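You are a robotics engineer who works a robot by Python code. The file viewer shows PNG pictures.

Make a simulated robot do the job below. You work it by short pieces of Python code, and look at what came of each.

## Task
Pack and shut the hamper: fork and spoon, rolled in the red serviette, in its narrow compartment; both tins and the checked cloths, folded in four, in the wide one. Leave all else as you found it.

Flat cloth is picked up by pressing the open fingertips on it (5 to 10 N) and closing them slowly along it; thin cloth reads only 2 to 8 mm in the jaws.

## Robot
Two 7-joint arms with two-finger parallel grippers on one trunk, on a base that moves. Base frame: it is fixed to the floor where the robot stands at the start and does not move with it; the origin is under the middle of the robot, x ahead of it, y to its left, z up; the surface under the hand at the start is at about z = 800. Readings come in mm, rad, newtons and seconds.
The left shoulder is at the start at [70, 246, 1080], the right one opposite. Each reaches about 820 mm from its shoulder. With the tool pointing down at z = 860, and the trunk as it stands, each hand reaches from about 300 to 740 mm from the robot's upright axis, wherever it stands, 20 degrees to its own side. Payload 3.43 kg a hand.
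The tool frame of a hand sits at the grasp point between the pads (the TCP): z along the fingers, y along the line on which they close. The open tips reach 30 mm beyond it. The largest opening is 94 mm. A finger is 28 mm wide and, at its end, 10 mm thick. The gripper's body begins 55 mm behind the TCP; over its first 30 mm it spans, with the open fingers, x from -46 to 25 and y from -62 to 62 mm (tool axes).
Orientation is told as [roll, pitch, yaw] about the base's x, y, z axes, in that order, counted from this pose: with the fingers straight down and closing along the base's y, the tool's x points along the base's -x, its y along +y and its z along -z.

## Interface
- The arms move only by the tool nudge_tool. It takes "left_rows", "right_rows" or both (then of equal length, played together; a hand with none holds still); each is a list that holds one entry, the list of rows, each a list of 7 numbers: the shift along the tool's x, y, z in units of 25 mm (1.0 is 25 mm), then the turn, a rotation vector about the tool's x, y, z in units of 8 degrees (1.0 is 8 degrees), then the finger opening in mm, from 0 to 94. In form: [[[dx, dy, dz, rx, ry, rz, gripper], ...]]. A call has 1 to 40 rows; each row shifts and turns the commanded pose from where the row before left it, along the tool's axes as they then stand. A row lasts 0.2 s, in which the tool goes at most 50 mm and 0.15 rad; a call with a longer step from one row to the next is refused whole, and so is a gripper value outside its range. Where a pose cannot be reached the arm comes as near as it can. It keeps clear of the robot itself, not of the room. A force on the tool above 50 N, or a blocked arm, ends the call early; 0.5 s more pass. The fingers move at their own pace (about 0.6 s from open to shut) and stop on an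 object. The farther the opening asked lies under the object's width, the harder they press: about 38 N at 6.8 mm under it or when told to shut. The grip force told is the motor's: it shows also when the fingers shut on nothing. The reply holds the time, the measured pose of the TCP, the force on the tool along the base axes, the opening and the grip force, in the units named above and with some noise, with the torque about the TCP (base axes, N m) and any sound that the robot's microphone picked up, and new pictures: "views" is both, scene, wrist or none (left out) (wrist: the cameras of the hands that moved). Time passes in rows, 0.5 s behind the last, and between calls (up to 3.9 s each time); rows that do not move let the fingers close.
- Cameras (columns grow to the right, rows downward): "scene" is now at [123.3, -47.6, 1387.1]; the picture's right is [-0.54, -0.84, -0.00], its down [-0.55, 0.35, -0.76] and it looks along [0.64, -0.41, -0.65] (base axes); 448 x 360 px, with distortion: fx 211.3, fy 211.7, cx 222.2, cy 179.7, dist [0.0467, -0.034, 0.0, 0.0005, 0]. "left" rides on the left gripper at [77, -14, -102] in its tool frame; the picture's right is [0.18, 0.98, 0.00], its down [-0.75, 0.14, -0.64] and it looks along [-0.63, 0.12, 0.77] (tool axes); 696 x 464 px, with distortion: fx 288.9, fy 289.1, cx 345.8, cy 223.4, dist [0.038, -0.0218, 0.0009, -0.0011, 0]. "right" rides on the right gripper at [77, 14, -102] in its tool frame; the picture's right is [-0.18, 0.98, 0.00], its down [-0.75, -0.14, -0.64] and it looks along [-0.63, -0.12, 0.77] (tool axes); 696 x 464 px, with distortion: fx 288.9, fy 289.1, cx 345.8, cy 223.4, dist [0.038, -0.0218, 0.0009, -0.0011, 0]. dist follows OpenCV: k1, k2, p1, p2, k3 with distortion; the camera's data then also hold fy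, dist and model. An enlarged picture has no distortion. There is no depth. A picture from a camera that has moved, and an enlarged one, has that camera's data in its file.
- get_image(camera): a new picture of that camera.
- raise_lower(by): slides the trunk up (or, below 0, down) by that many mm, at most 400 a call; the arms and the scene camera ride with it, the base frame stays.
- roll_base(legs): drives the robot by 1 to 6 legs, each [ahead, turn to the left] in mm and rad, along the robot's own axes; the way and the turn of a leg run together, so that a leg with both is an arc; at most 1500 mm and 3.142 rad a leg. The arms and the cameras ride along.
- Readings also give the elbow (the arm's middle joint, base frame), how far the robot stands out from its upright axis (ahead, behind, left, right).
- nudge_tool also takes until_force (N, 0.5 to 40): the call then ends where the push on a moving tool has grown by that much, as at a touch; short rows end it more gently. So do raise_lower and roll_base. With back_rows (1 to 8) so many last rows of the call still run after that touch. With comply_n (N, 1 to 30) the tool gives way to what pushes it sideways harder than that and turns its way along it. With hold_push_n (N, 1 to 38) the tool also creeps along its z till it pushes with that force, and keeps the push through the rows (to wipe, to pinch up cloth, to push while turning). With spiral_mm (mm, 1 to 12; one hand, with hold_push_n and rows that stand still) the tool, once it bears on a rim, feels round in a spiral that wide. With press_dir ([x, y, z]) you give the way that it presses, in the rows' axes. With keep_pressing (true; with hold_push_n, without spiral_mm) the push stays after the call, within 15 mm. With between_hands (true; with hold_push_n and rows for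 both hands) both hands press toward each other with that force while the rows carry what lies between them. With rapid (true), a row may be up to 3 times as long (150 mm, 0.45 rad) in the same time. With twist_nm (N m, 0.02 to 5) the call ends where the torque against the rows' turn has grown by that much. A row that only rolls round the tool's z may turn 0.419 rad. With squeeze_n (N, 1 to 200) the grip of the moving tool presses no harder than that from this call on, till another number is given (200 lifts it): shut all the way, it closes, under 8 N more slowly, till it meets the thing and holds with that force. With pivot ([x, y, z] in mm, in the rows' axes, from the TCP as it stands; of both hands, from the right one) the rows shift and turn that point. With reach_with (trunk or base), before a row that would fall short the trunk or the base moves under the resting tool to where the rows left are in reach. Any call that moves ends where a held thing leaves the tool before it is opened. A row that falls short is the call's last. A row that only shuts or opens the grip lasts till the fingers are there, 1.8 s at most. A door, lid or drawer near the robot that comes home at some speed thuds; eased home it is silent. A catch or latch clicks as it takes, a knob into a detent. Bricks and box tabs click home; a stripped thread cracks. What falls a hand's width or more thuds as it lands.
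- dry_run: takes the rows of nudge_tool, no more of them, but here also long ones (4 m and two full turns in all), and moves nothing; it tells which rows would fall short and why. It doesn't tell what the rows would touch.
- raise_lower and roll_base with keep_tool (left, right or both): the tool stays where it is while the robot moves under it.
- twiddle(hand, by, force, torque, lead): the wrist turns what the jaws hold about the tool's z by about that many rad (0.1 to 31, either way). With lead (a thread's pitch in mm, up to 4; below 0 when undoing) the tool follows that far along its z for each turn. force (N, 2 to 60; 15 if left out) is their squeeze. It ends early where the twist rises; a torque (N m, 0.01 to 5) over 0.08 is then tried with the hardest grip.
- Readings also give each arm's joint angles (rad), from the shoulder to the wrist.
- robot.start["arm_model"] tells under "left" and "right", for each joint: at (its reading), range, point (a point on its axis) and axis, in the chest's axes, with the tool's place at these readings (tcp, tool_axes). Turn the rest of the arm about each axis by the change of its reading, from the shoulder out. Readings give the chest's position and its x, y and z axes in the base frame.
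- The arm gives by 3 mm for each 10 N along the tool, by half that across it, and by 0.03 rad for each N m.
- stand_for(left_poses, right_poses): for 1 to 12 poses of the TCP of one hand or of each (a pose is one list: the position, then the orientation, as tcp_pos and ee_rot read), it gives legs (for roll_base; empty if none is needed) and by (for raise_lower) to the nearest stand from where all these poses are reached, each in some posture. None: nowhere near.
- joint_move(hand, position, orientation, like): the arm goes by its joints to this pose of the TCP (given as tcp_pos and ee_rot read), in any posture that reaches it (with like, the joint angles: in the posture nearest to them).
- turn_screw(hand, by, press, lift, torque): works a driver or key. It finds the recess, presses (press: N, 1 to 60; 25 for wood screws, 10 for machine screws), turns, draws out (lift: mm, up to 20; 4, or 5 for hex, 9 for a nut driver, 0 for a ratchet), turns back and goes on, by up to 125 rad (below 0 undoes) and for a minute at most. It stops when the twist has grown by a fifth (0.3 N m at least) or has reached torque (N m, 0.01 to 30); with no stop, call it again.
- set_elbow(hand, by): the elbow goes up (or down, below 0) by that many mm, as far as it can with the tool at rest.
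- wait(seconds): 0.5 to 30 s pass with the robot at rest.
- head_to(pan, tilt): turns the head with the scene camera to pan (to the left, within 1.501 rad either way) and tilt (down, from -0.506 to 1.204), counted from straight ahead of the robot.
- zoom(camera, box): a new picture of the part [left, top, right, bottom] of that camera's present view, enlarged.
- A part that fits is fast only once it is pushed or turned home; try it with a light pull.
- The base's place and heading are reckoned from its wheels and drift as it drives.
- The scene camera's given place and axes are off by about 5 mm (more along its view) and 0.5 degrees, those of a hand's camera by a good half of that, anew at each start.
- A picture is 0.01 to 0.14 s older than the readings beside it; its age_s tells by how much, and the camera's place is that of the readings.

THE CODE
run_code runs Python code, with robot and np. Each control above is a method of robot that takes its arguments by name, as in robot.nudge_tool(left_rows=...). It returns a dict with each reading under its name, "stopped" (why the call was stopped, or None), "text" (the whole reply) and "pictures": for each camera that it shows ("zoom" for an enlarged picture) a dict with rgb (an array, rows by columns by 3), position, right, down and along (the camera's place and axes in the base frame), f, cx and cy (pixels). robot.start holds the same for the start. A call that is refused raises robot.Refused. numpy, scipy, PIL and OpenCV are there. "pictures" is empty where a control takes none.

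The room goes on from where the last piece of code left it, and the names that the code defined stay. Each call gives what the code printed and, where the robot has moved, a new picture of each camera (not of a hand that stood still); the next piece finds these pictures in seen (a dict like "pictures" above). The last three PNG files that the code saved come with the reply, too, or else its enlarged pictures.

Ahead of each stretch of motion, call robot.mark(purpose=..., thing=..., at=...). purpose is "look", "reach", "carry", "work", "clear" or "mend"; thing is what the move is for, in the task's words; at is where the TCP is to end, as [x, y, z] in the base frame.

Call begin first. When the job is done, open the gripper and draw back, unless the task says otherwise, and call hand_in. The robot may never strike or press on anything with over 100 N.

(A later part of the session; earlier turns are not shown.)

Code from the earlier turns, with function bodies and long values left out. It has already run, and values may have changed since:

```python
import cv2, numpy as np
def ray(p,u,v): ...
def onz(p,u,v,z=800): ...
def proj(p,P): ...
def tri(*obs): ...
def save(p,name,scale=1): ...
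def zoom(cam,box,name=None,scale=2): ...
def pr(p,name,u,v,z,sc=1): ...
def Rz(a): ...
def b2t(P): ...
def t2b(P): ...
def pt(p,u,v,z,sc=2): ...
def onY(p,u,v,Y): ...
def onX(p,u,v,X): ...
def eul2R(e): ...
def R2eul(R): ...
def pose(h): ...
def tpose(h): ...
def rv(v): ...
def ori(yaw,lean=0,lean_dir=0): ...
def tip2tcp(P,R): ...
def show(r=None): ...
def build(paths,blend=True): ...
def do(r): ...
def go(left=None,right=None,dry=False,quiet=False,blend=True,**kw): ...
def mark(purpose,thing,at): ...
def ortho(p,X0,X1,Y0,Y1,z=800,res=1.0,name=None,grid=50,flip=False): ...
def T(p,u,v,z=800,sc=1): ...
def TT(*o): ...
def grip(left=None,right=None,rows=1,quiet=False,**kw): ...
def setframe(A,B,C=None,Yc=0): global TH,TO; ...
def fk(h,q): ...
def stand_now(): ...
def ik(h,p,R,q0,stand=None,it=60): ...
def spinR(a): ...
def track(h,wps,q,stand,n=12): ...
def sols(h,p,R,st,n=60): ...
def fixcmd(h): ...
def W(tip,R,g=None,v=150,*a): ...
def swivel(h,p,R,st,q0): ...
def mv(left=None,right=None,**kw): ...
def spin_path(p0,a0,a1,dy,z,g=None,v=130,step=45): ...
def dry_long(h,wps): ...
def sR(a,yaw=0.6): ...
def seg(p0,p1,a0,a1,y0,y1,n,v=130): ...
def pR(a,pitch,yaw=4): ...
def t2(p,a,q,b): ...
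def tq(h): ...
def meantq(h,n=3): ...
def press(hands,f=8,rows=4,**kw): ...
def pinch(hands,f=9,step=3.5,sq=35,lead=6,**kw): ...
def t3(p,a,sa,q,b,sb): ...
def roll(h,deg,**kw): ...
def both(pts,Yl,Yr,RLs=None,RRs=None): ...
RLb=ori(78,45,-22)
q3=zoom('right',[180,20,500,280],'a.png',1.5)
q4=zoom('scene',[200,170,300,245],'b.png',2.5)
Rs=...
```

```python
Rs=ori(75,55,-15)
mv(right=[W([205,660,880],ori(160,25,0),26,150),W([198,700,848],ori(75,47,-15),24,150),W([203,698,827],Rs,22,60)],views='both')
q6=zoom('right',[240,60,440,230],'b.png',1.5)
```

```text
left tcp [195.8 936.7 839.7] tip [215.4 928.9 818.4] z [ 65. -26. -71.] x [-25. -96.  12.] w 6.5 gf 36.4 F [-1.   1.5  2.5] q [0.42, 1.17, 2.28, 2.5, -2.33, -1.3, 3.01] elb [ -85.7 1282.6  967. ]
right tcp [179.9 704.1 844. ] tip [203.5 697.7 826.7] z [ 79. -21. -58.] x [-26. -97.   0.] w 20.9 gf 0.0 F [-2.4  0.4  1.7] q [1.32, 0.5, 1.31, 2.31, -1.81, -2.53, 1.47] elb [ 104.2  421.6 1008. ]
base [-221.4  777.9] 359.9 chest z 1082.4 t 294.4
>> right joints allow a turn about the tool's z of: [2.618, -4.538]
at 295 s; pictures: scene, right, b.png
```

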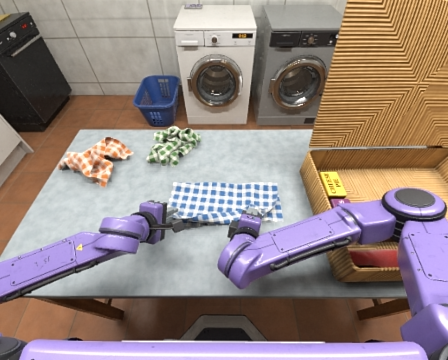

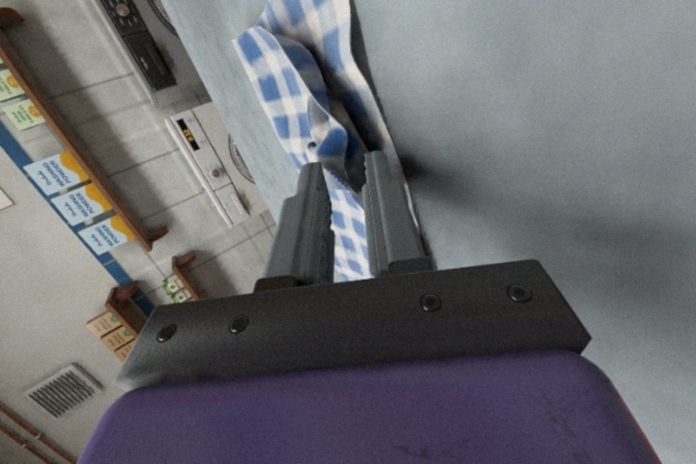

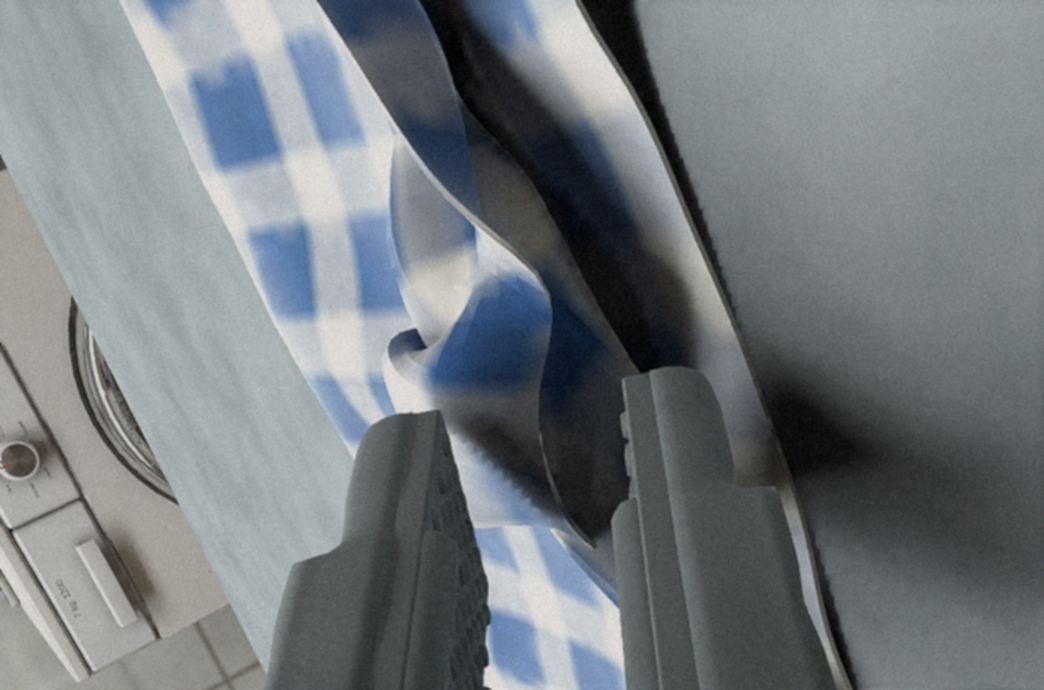

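```python
mark('mend','blue checked cloth',tip2tcp([221,694,824],Rs))
mv(right=[W([221,694,824],Rs,22,30)],quiet=True)
q6=zoom('right',[240,60,440,230],'a.png',1.5)
grip(right=0,squeeze_n=35,views='both')
q6=zoom('right',[240,60,440,230],'b.png',1.5)
```

```text
left tcp [195.8 936.6 839.8] tip [215.4 928.8 818.5] z [ 65. -26. -71.] x [-25. -96.  12.] w 6.5 gf 36.4 F [-0.9  1.4  2.5] q [0.42, 1.17, 2.28, 2.5, -2.33, -1.3, 3.01] elb [ -85.7 1282.6  967. ]
right tcp [197.6 700.3 840.1] tip [221.2 693.9 822.7] z [ 79. -21. -58.] x [-26. -97.   0.] w 0.0 gf 28.6 F [-2.9  0.6  1.9] q [1.35, 0.52, 1.29, 2.27, -1.9, -2.4, 1.36] elb [ 103.6  415.8 1015. ]
base [-221.4  777.9] 359.9 chest z 1082.4 t 297.7
>> left_mean force: [0.17, -1.74, 2.45]
>> right_mean force: [2.34, -1.69, 1.86]
>> right joints allow a turn about the tool's z of: [2.618, -4.538]
at 298 s; pictures: scene, right, a.png, b.png
```

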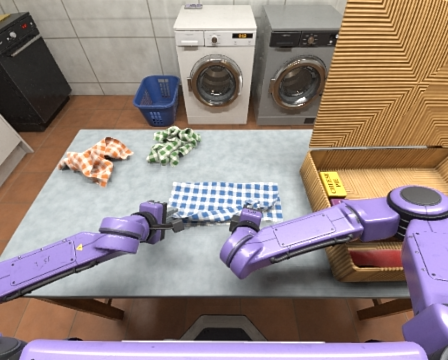

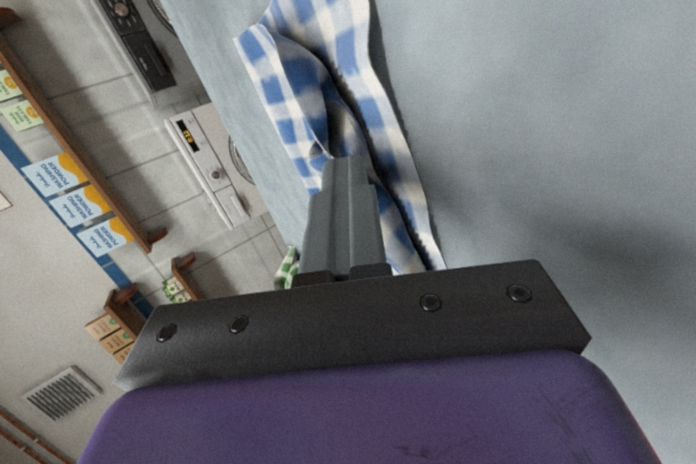

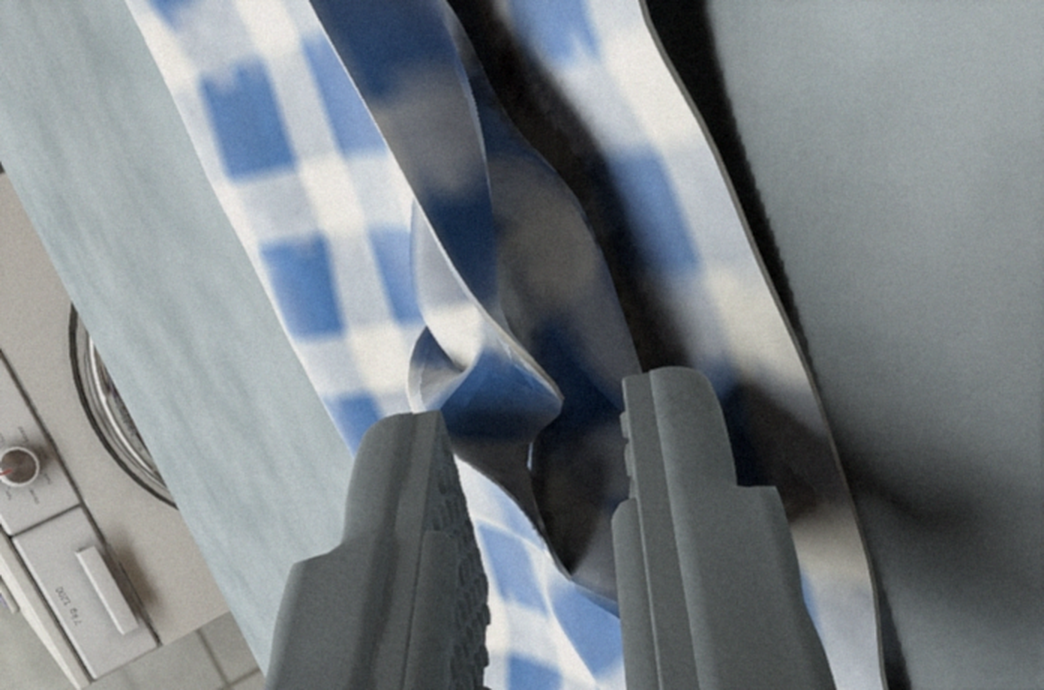

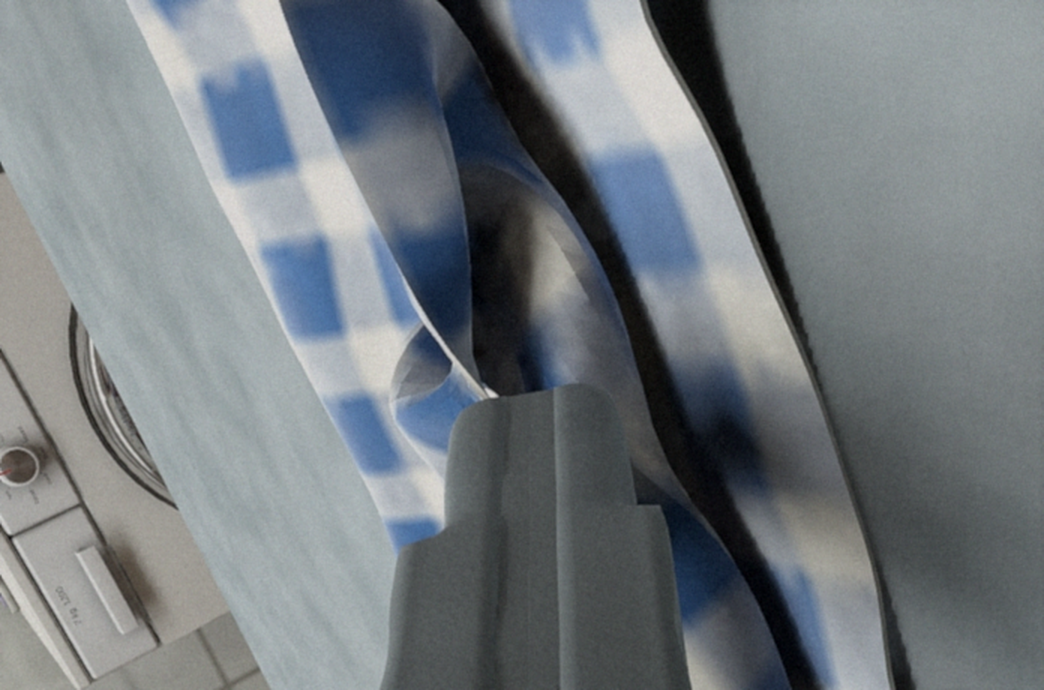

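```python
mark('mend','blue checked cloth',tip2tcp([270,880,1265],ori(65,45,-10)))
grip(right=24,quiet=True)
pl_=[W([222,928,835],RLb,None,120),W([262,915,960],ori(70,38,-20),None,200),W([275,890,1130],ori(65,38,-15),None,200),W([275,880,1265],ori(65,45,-10),None,170)]
pr_=[W([210,696,840],ori(70,50,-10),24,120),W([225,660,920],ori(10,35,40),36,200),W([250,660,975],ori(-50,55,75),40,200),W([265,680,985],ori(-90,80,90),40,170)]
mv(left=pl_,right=pr_,views='both')
do(robot.wait(seconds=1.5))
q2=zoom('scene',[120,20,280,220],'b.png',2.5); save(robot.get_image(camera='right')['pictures']['right'],'c.png',1.5)
```

```text
left tcp [ 255.7  881.  1284.7] tip [ 276.5  877.4 1263.3] z [ 69. -12. -71.] x [-35. -92. -19.] w 6.5 gf 36.4 F [-0.9  1.4  2.3] q [2.36, 0.65, 1.67, 1.71, -0.86, -1.92, 2.86] elb [  13.9 1178.3 1261. ]
right tcp [266.5 649.7 989.3] tip [266.6 679.3 984.1] z [  0.  98. -17.] x [ 0. 17. 98.] w 39.1 gf 0.1 F [0.1 4.9 2.6] q [1.06, 1.13, 2.01, 1.82, -0.15, -1.09, 2.03] elb [ -17.9  282.6 1021. ]
base [-221.4  777.9] 359.9 chest z 1082.5 t 305.5
>> left joints allow a turn about the tool's z of: [6.283, -0.524]
>> right joints allow a turn about the tool's z of: [1.222, -5.236]
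at 308 s; pictures: scene, right, left, b.png, c.png
```

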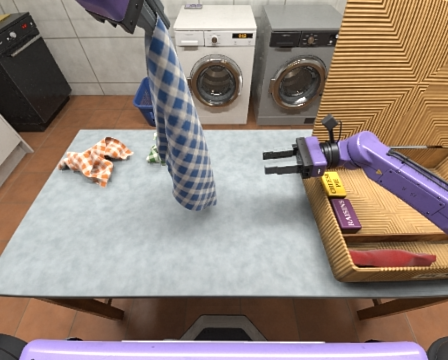

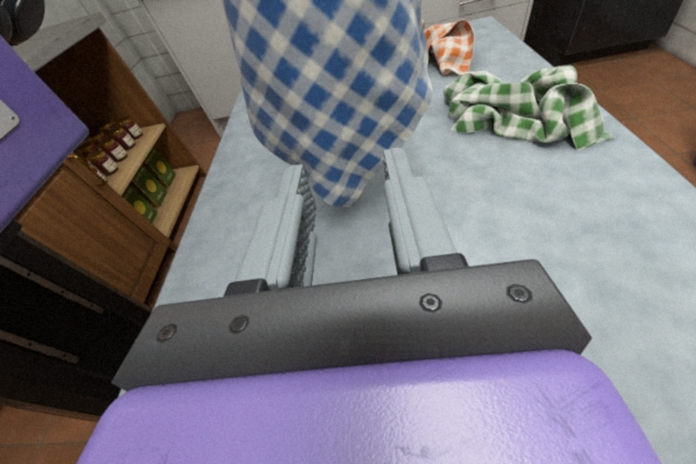

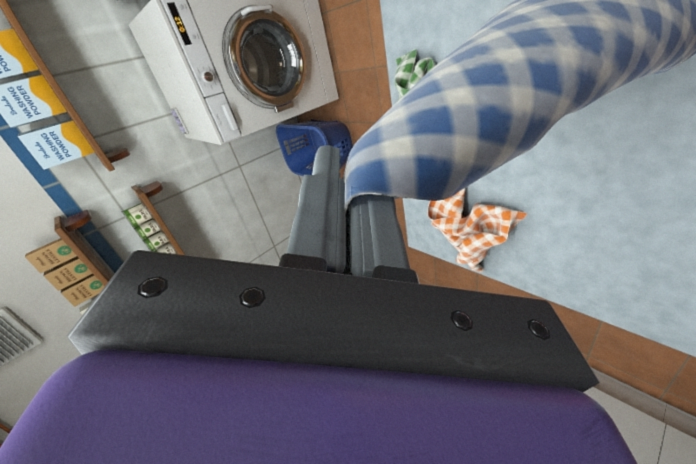

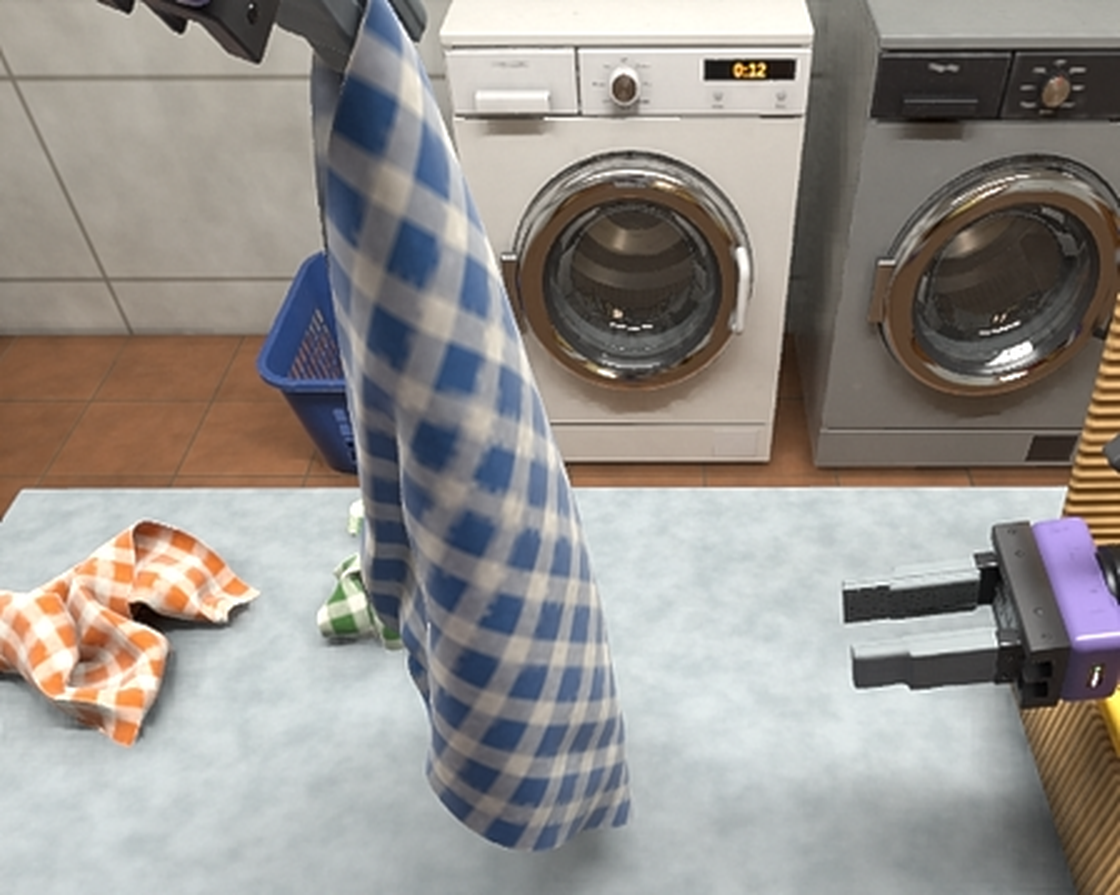

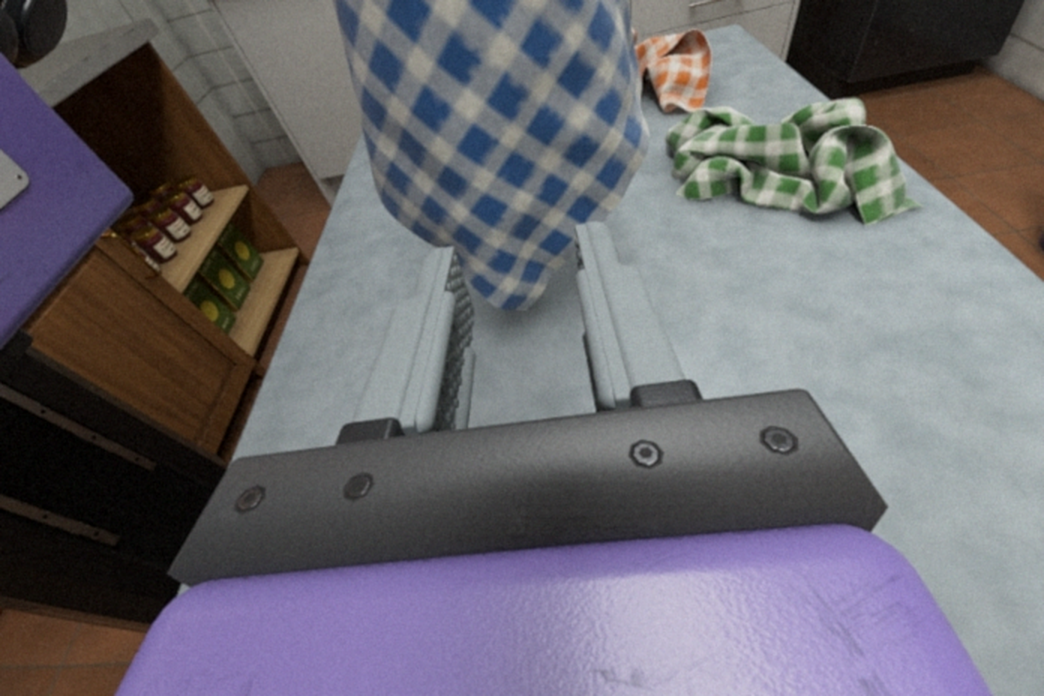

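```python
mark('mend','blue checked cloth',tip2tcp([270,870,1270],ori(-100,45,-60)))
mv(left=[W([273,875,1268],ori(-15,43,-35),None,140),W([270,870,1270],ori(-100,45,-60),None,140)],quiet=True)
do(robot.wait(seconds=1.5)); show()
q2=zoom('scene',[120,20,280,220],'b.png',2.5); q3=zoom('right',[220,0,480,220],'c.png',1.5)
```

```text
left tcp [ 261.1  886.3 1289.7] tip [ 271.6  868.  1268.3] z [ 35. -61. -71.] x [ 28.  79. -54.] w 6.5 gf 35.7 F [-0.   2.2  0.8] q [1.93, 0.68, 2.15, 1.53, -0.62, -1.93, -0.05] elb [  61.5 1190.  1180. ]
right tcp [266.5 650.  989.5] tip [266.6 679.6 984.3] z [  0.  98. -17.] x [ 0. 17. 98.] w 39.1 gf 0.0 F [0.2 5.  2.4] q [1.06, 1.13, 2.01, 1.83, -0.15, -1.09, 2.04] elb [ -17.  283. 1021.]
base [-221.4  777.9] 359.9 chest z 1081.5 t 314.5
>> left_mean force: [-0.65, -2.09, 0.96]
>> right_mean force: [-2.49, -4.3, 2.21]
at 315 s; pictures: scene, left, b.png, c.png
```

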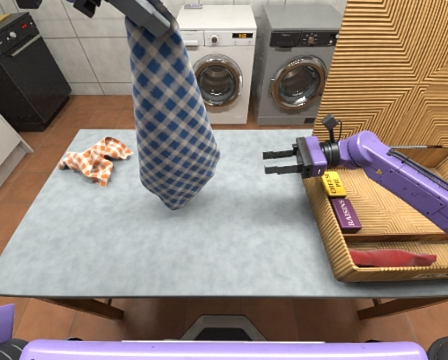

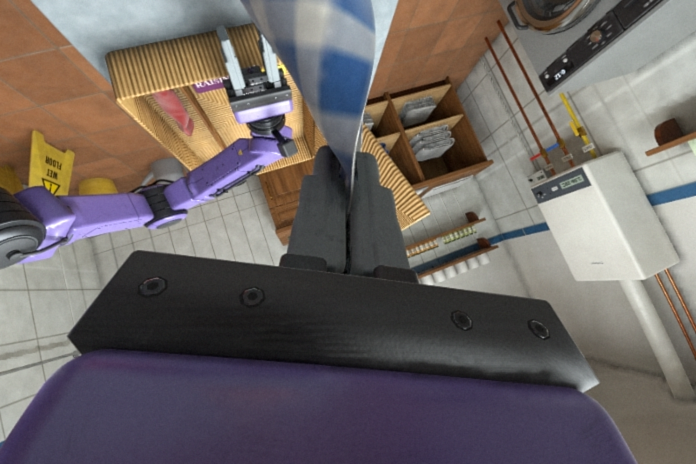

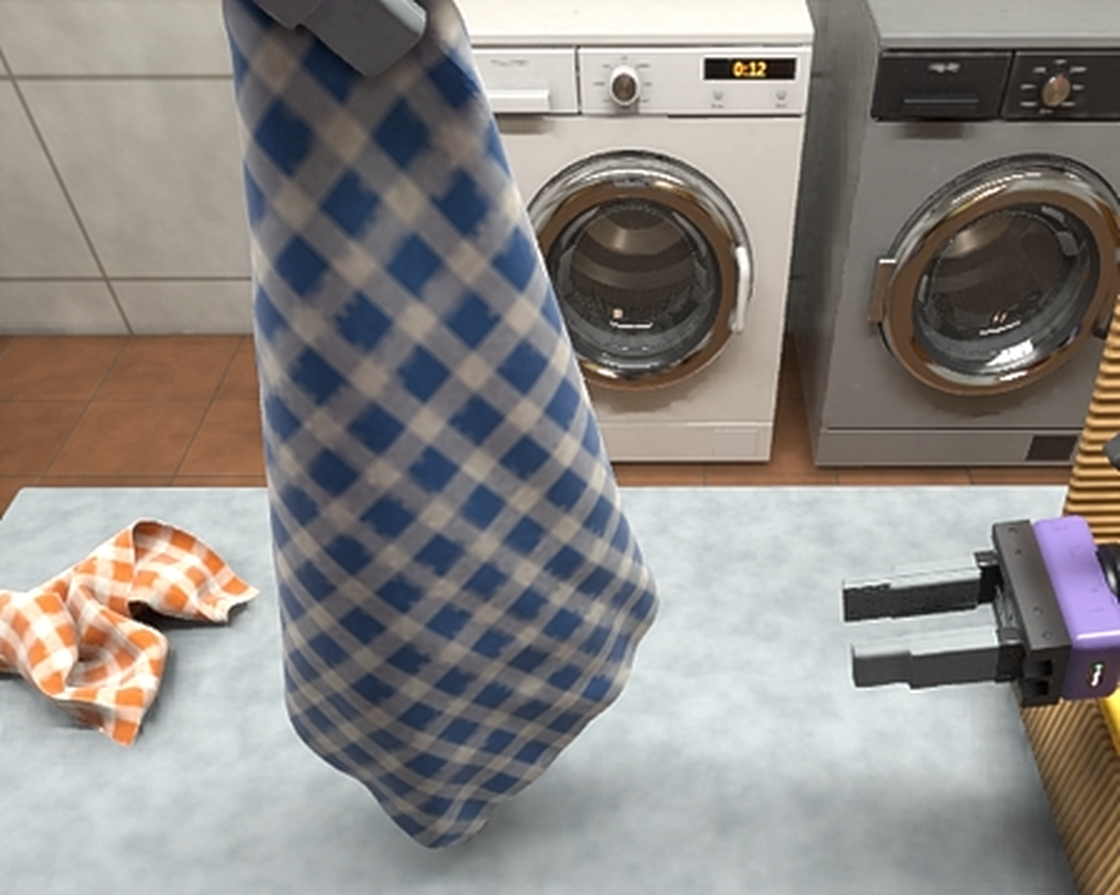

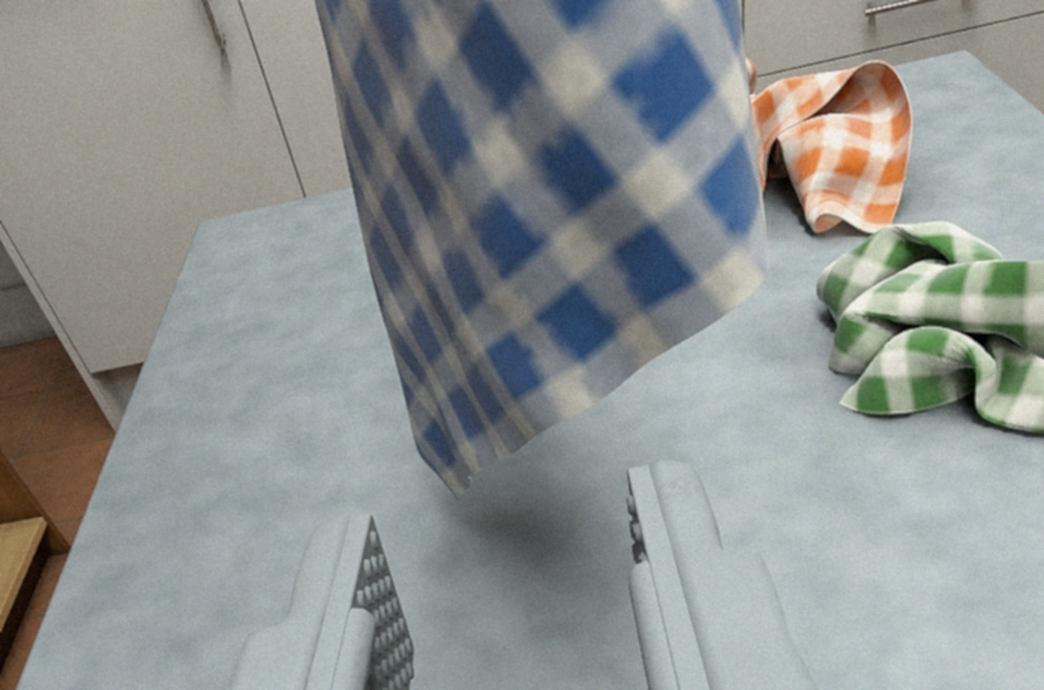

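```python
mark('mend','blue checked cloth',tip2tcp([270,880,1270],ori(-190,40,-70)))
mv(left=[W([270,880,1270],ori(-190,40,-70),None,140)],quiet=True)
do(robot.wait(seconds=1.5)); show()
q2=zoom('scene',[120,20,280,220],'b.png',2.5); q3=zoom('right',[220,0,480,220],'c.png',1.5)
```

```text
left tcp [ 265.4  895.9 1291.5] tip [ 271.9  877.8 1268.4] z [ 22. -60. -77.] x [95. -6. 31.] w 6.1 gf 36.0 F [-0.5  2.1  1.1] q [1.94, 0.61, 2.16, 1.37, -0.43, -2.13, -1.54] elb [  71.  1172.3 1187. ]
right tcp [266.5 650.  989.5] tip [266.6 679.6 984.3] z [  0.  98. -17.] x [ 0. 17. 98.] w 39.1 gf 0.0 F [0.4 5.2 2.4] q [1.06, 1.13, 2.01, 1.83, -0.15, -1.09, 2.03] elb [ -17.  283. 1021.]
base [-221.4  777.9] 359.9 chest z 1081.8 t 320.3
>> left_mean force: [-0.4, -1.94, 1.16]
>> right_mean force: [-2.55, -4.52, 2.61]
at 321 s; pictures: scene, left, b.png, c.png
```

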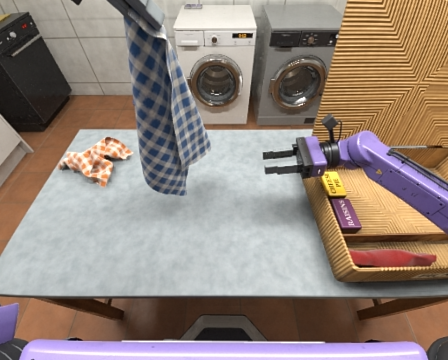

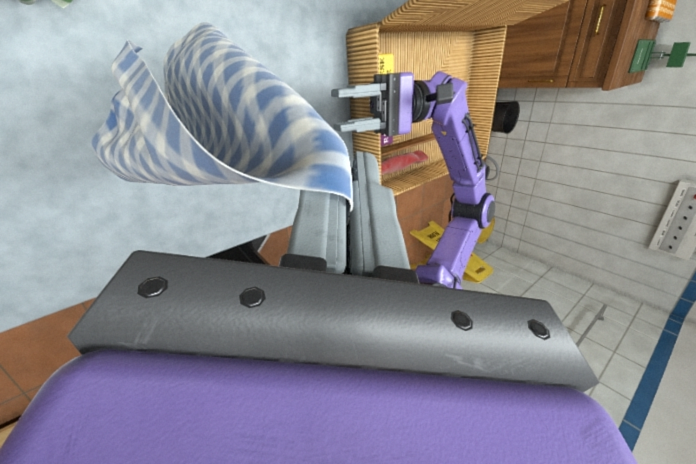

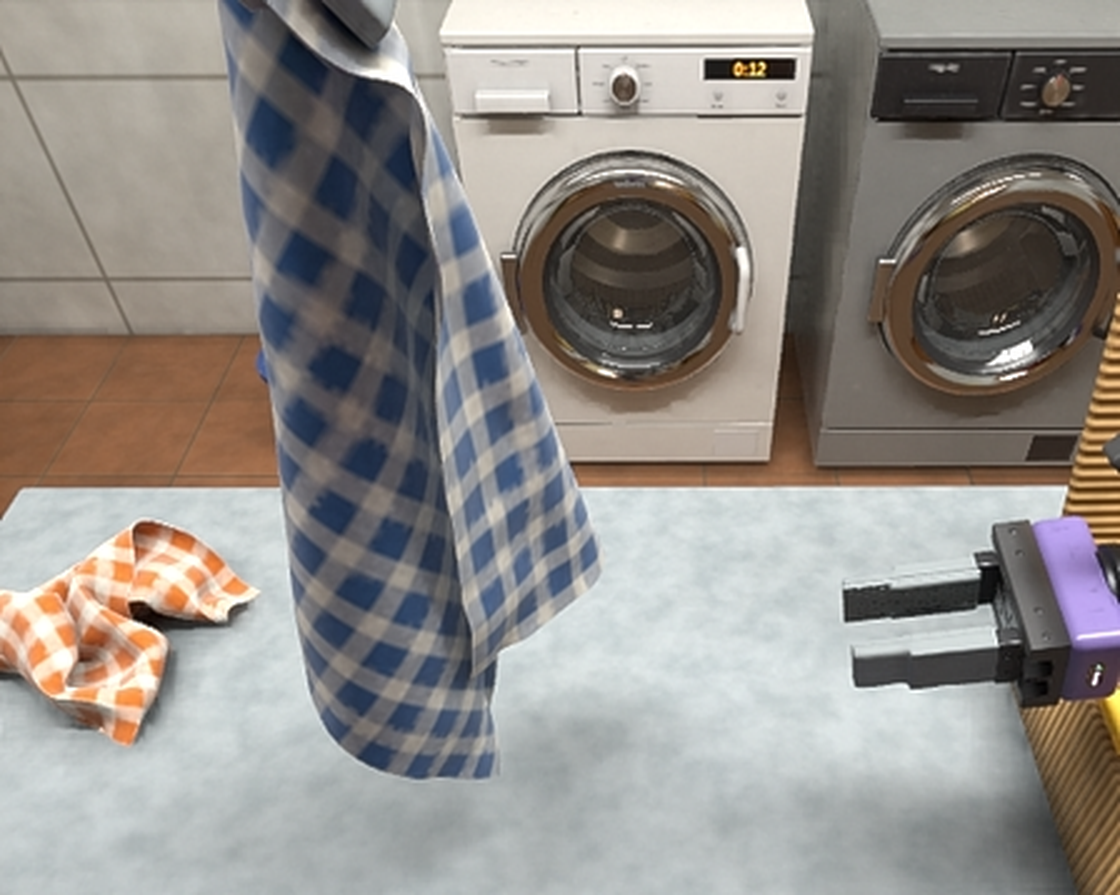

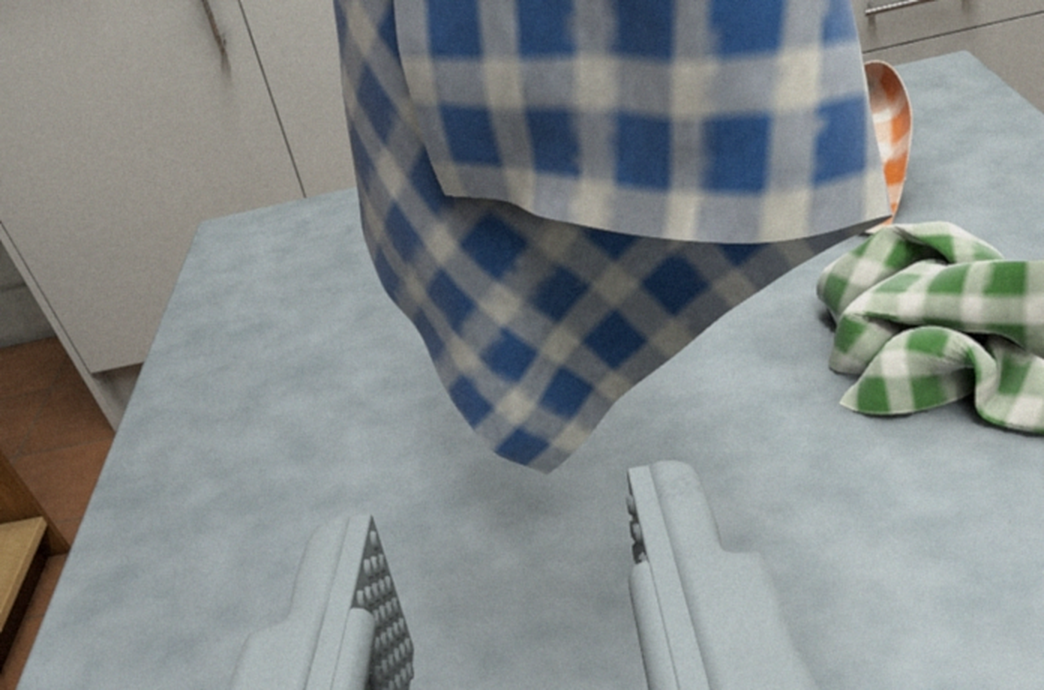

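```python
q2=zoom('scene',[160,120,225,200],'b.png',2.2); q3=zoom('right',[290,0,410,100],'c.png',1.4)
```

```text
at 325 s; pictures: b.png, c.png
```

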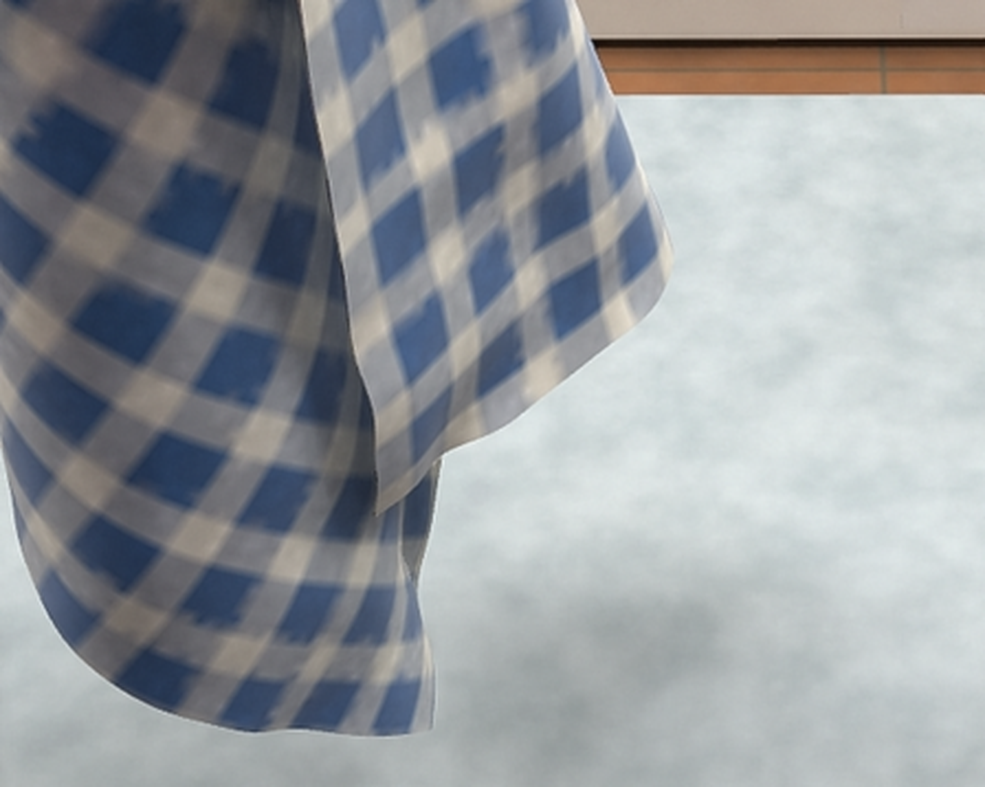

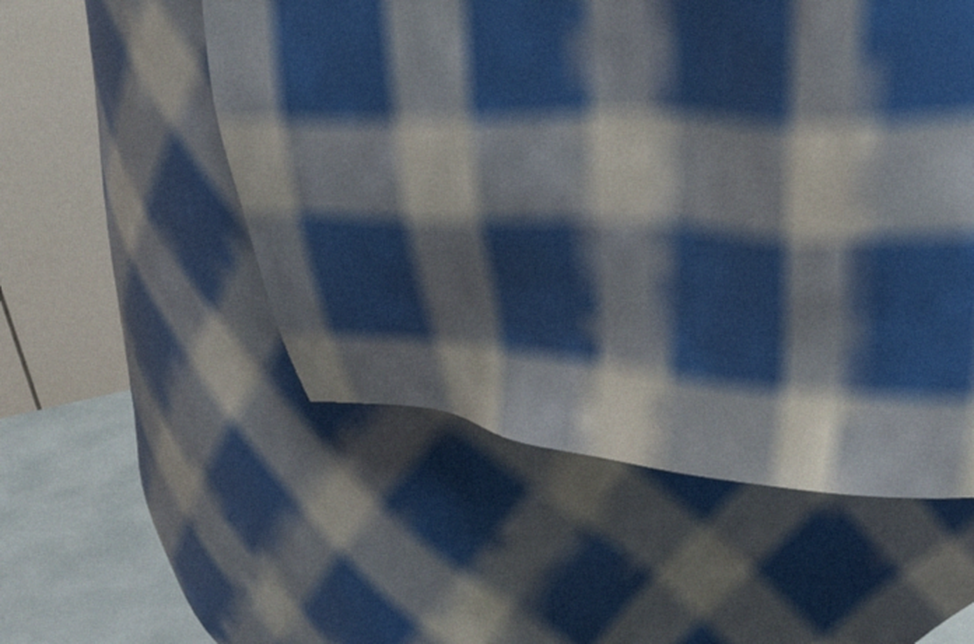

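```python
C=t3(q2,(378,517),2.2,q3,(310,402),1.4); print('C',C)
print('1 period',t3(q2,(462,440),2.2,q3,(470,422),1.4),'2 periods',t3(q2,(540,395),2.2,q3,(625,463),1.4),'up',t3(q2,(372,400),2.2,q3,(230,170),1.4))
print(tpose('right')[0])
for dr in(20,35,50):
    Rr=ori(dr-180,82,dr); u=Rr[:,2]; c=C[0]+[0,0,12]
    print(dr,np.round(Rr[:,0]*100)); go(right=[W(c-70*u+[0,-40,0],ori(dr-160,82,dr+20),40),W(c-50*u,Rr,40),W(c+22*u,Rr,40)],dry=True)
```

```text
C (array([246.5, 884.6, 965.6]), [0.6, 0.6])
1 period (array([272. , 865.5, 965.8]), [1.4, 1.4]) 2 periods (array([292.9, 847.3, 962.3]), [0.4, 0.4]) up (array([ 246.3,  879.1, 1003.3]), [4.7, 4.7])
[266.5 650.  989.5]
20 [13.  5. 99.]
dry 13 rows: ['right hand would fall short: row 6, 7, 8, 9 (row 6: joint 4 at its end (1 is at the shoulder); short by 17.0 mm and 0.087 rad; another posture of the arm reaches the last pose; with reach_with the robot looks for a place from which the rows are in reach)']
35 [11.  8. 99.]
dry 12 rows: ['right hand would fall short: row 7 (row 7: joint 4 at its end (1 is at the shoulder); short by 18.0 mm and 0.105 rad; another posture of the arm reaches the last pose; with reach_with the robot looks for a place from which the rows are in reach)']
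50 [ 9. 11. 99.]
dry 11 rows: ['every row is in reach']
at 325 s; pictures: scene
```

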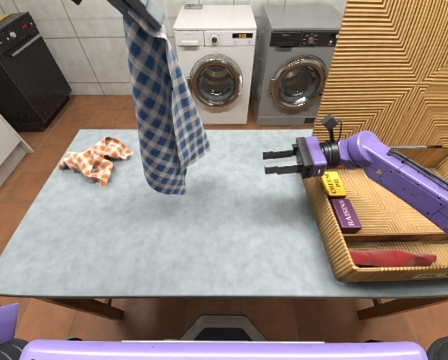

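```python
mark('mend','blue checked cloth',tip2tcp([240,780,980],ori(-130,82,50)))
mv(left=[W([290,870,1270],ori(-150,40,-30),None,110),W([310,860,1270],ori(-110,40,10),None,110)],
   right=[W([250,720,984],ori(-110,82,70),40,110),W([235,765,982],ori(-130,82,50),40,110)],quiet=True)
do(robot.wait(seconds=1.5)); show()
q2=zoom('scene',[150,100,250,200],'b.png',2.2); q3=zoom('right',[250,0,450,200],'c.png',1.6)
```

```text
left tcp [ 293.3  854.3 1291.4] tip [ 312.2  857.8 1268.3] z [ 63.  12. -77.] x [23. 92. 33.] w 6.1 gf 35.8 F [-1.6  0.7  2.5] q [2.39, 0.35, 1.57, 1.36, -0.76, -2.16, -0.21] elb [  33.8 1099.2 1289. ]
right tcp [217.7 741.8 985.4] tip [236.8 764.6 981.1] z [ 64.  76. -14.] x [ 9. 11. 99.] w 39.1 gf 0.1 F [-1.3  4.4  2.8] q [2.03, 1.01, 0.85, 2.46, -0.64, 0.64, 1.93] elb [  10.2  300.4 1141. ]
base [-221.4  777.9] 359.9 chest z 1081.9 t 329.8
>> left_mean force: [1.16, -1.28, 2.52]
>> right_mean force: [-0.7, -4.5, 2.82]
at 330 s; pictures: scene, right, left, b.png, c.png
```

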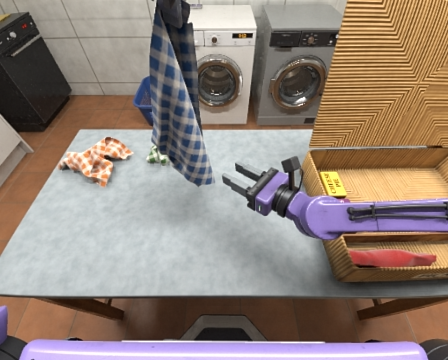

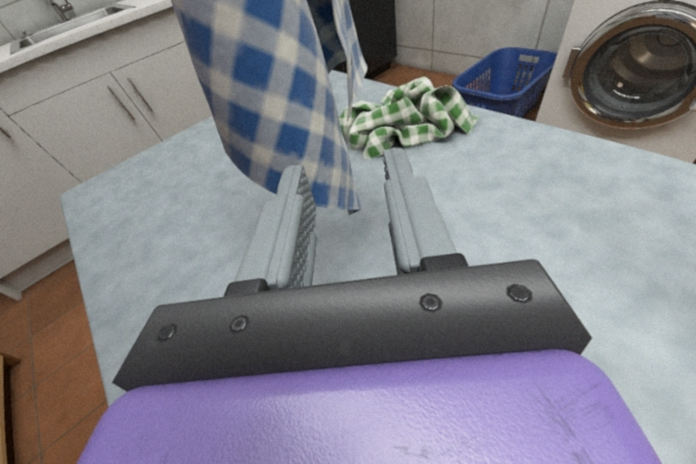

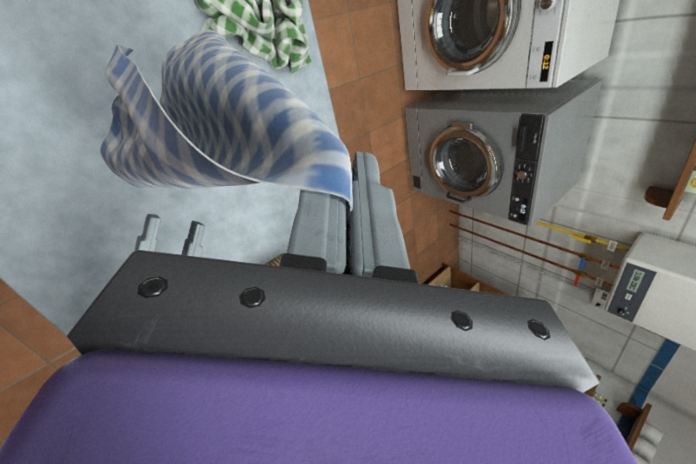

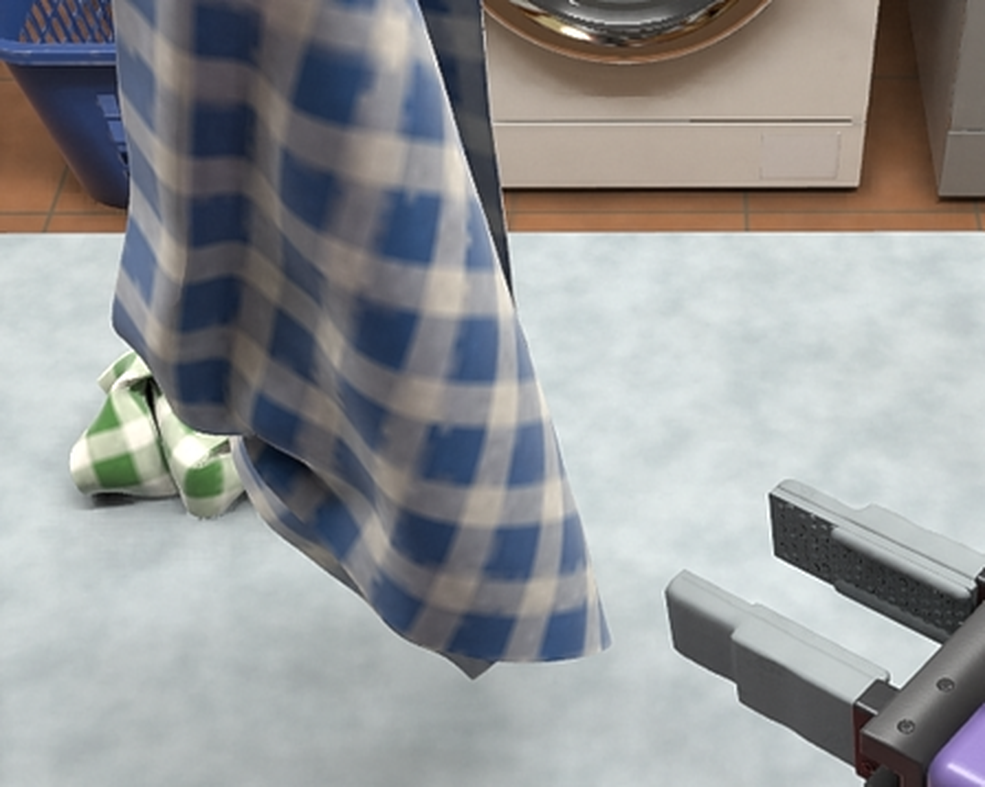

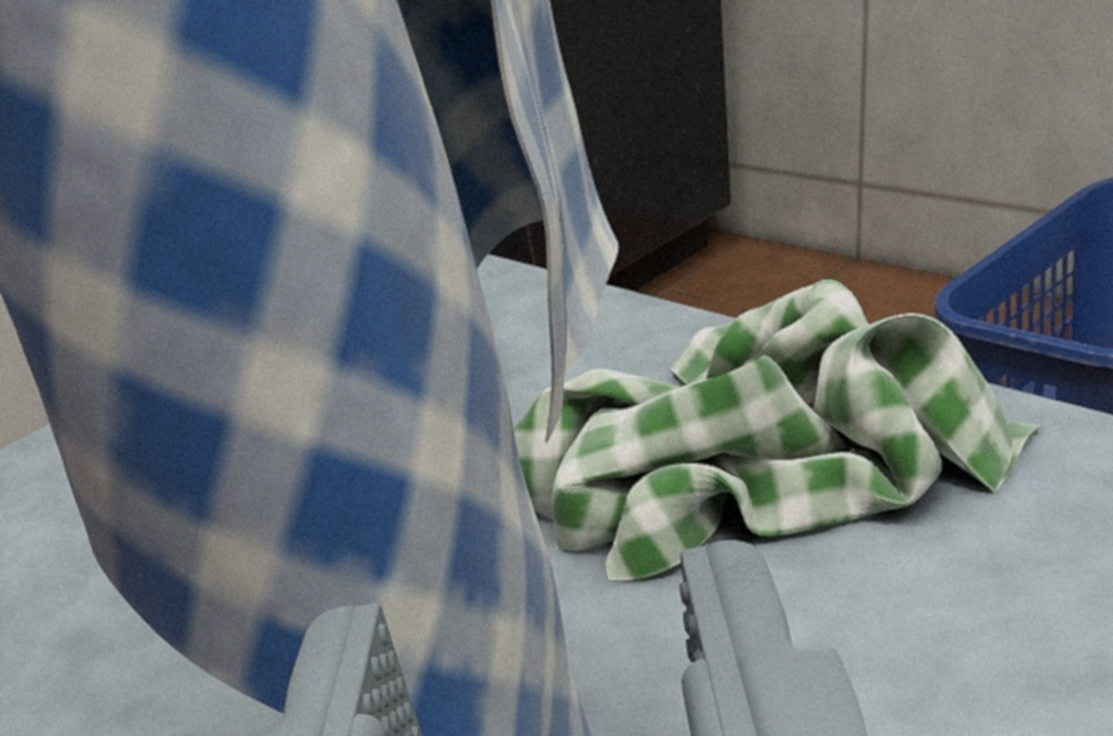

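```python
print(tpose('left'),tpose('right'))
ps=robot.get_image(camera='scene')['pictures']['scene']
pr=robot.get_image(camera='right')['pictures']['right']
pl=robot.get_image(camera='left')['pictures']['left']
save(ps,'s.png',2); save(pr,'r.png',1.5); save(pl,'l.png',1.5)
```

```text
(array([ 293.3,  854.3, 1291.4]), array([[ 0.2,  0.7,  0.6],
       [ 0.9, -0.4,  0.1],
       [ 0.3,  0.5, -0.8]])) (array([217.7, 741.8, 985.4]), array([[ 0.1,  0.8,  0.6],
       [ 0.1, -0.6,  0.8],
       [ 1. , -0. , -0.1]]))
at 335 s; pictures: s.png, r.png, l.png
```

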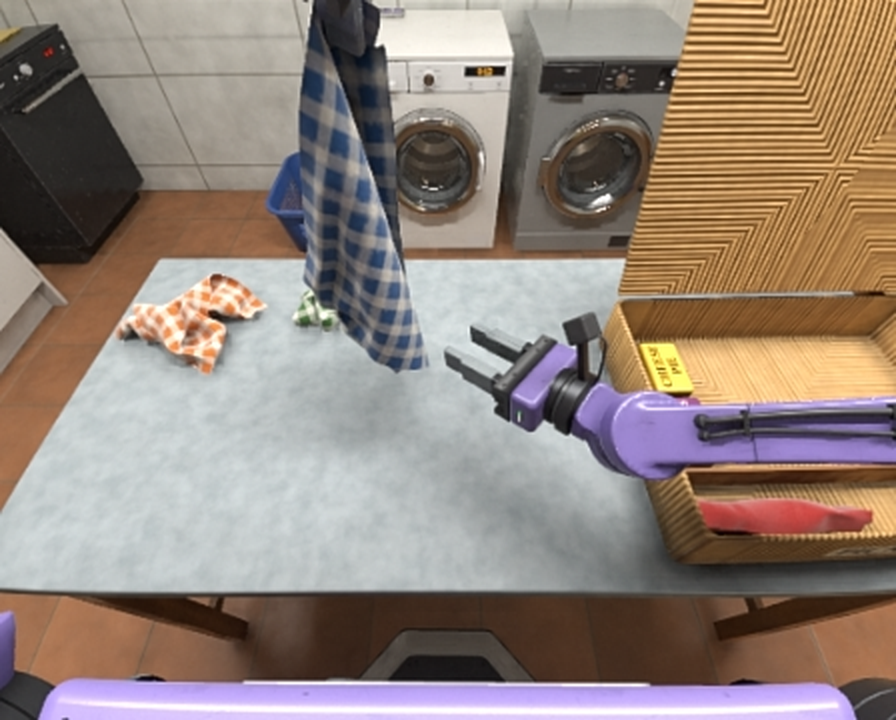

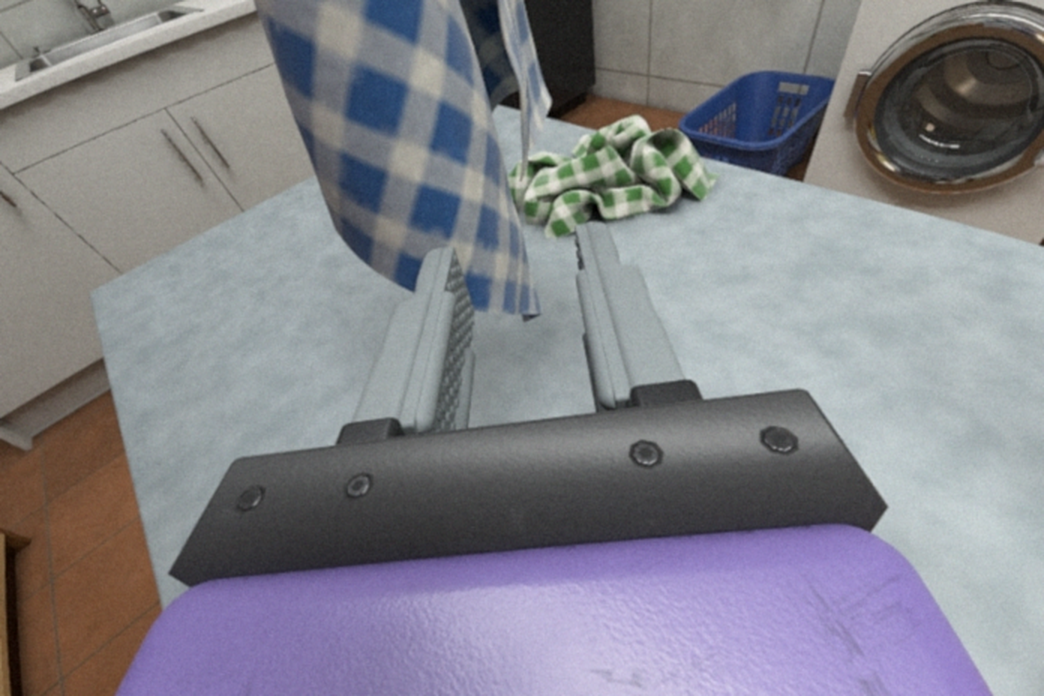

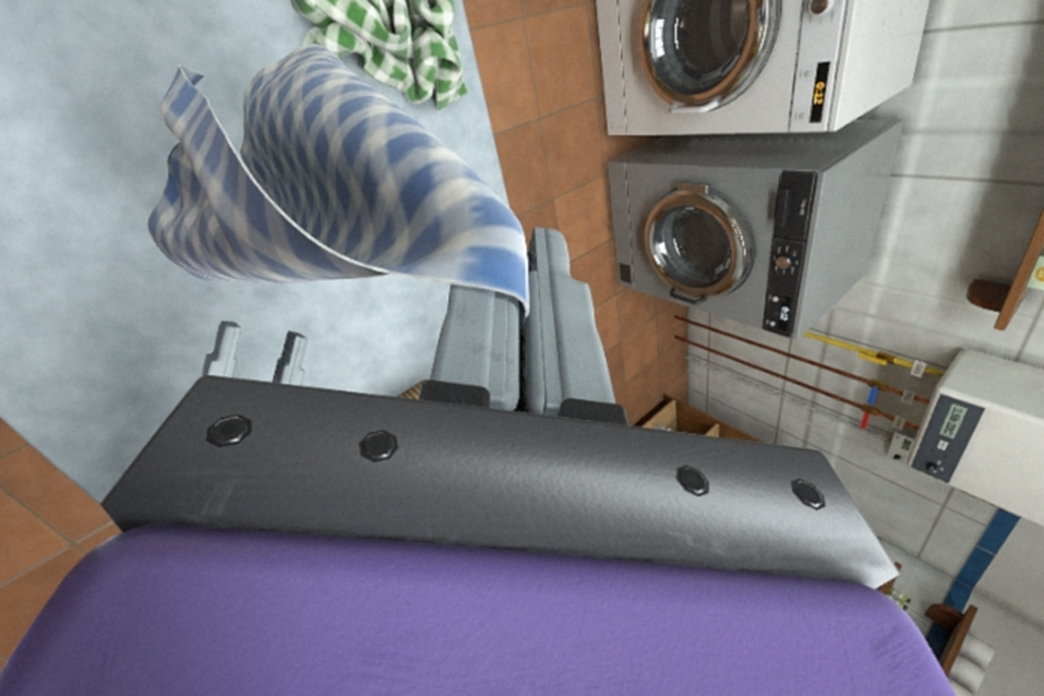

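```python
z1=zoom('scene',[130,70,250,200],'z1.png',2)
z2=zoom('right',[250,0,450,240],'z2.png',1.6)
z3=zoom('left',[80,10,380,230],'z3.png',1.6)
print(z1['rgb'].shape,z2['rgb'].shape,z3['rgb'].shape)
print(t3(ps,(424,367),2,pr,(535,318),1.5))
print(b2t(ps['position']),b2t(pr['position']),b2t(pl['position']))
```

```text
(358, 448, 3) (460, 696, 3) (460, 696, 3)
(array([268.2, 810.3, 895.8]), [1.6, 1.6])
[ -97.8  779.2 1373.6] [ 171.6  663.5 1077.1] [ 236.3  919.4 1387.1]
at 335 s; pictures: z1.png, z2.png, z3.png
```

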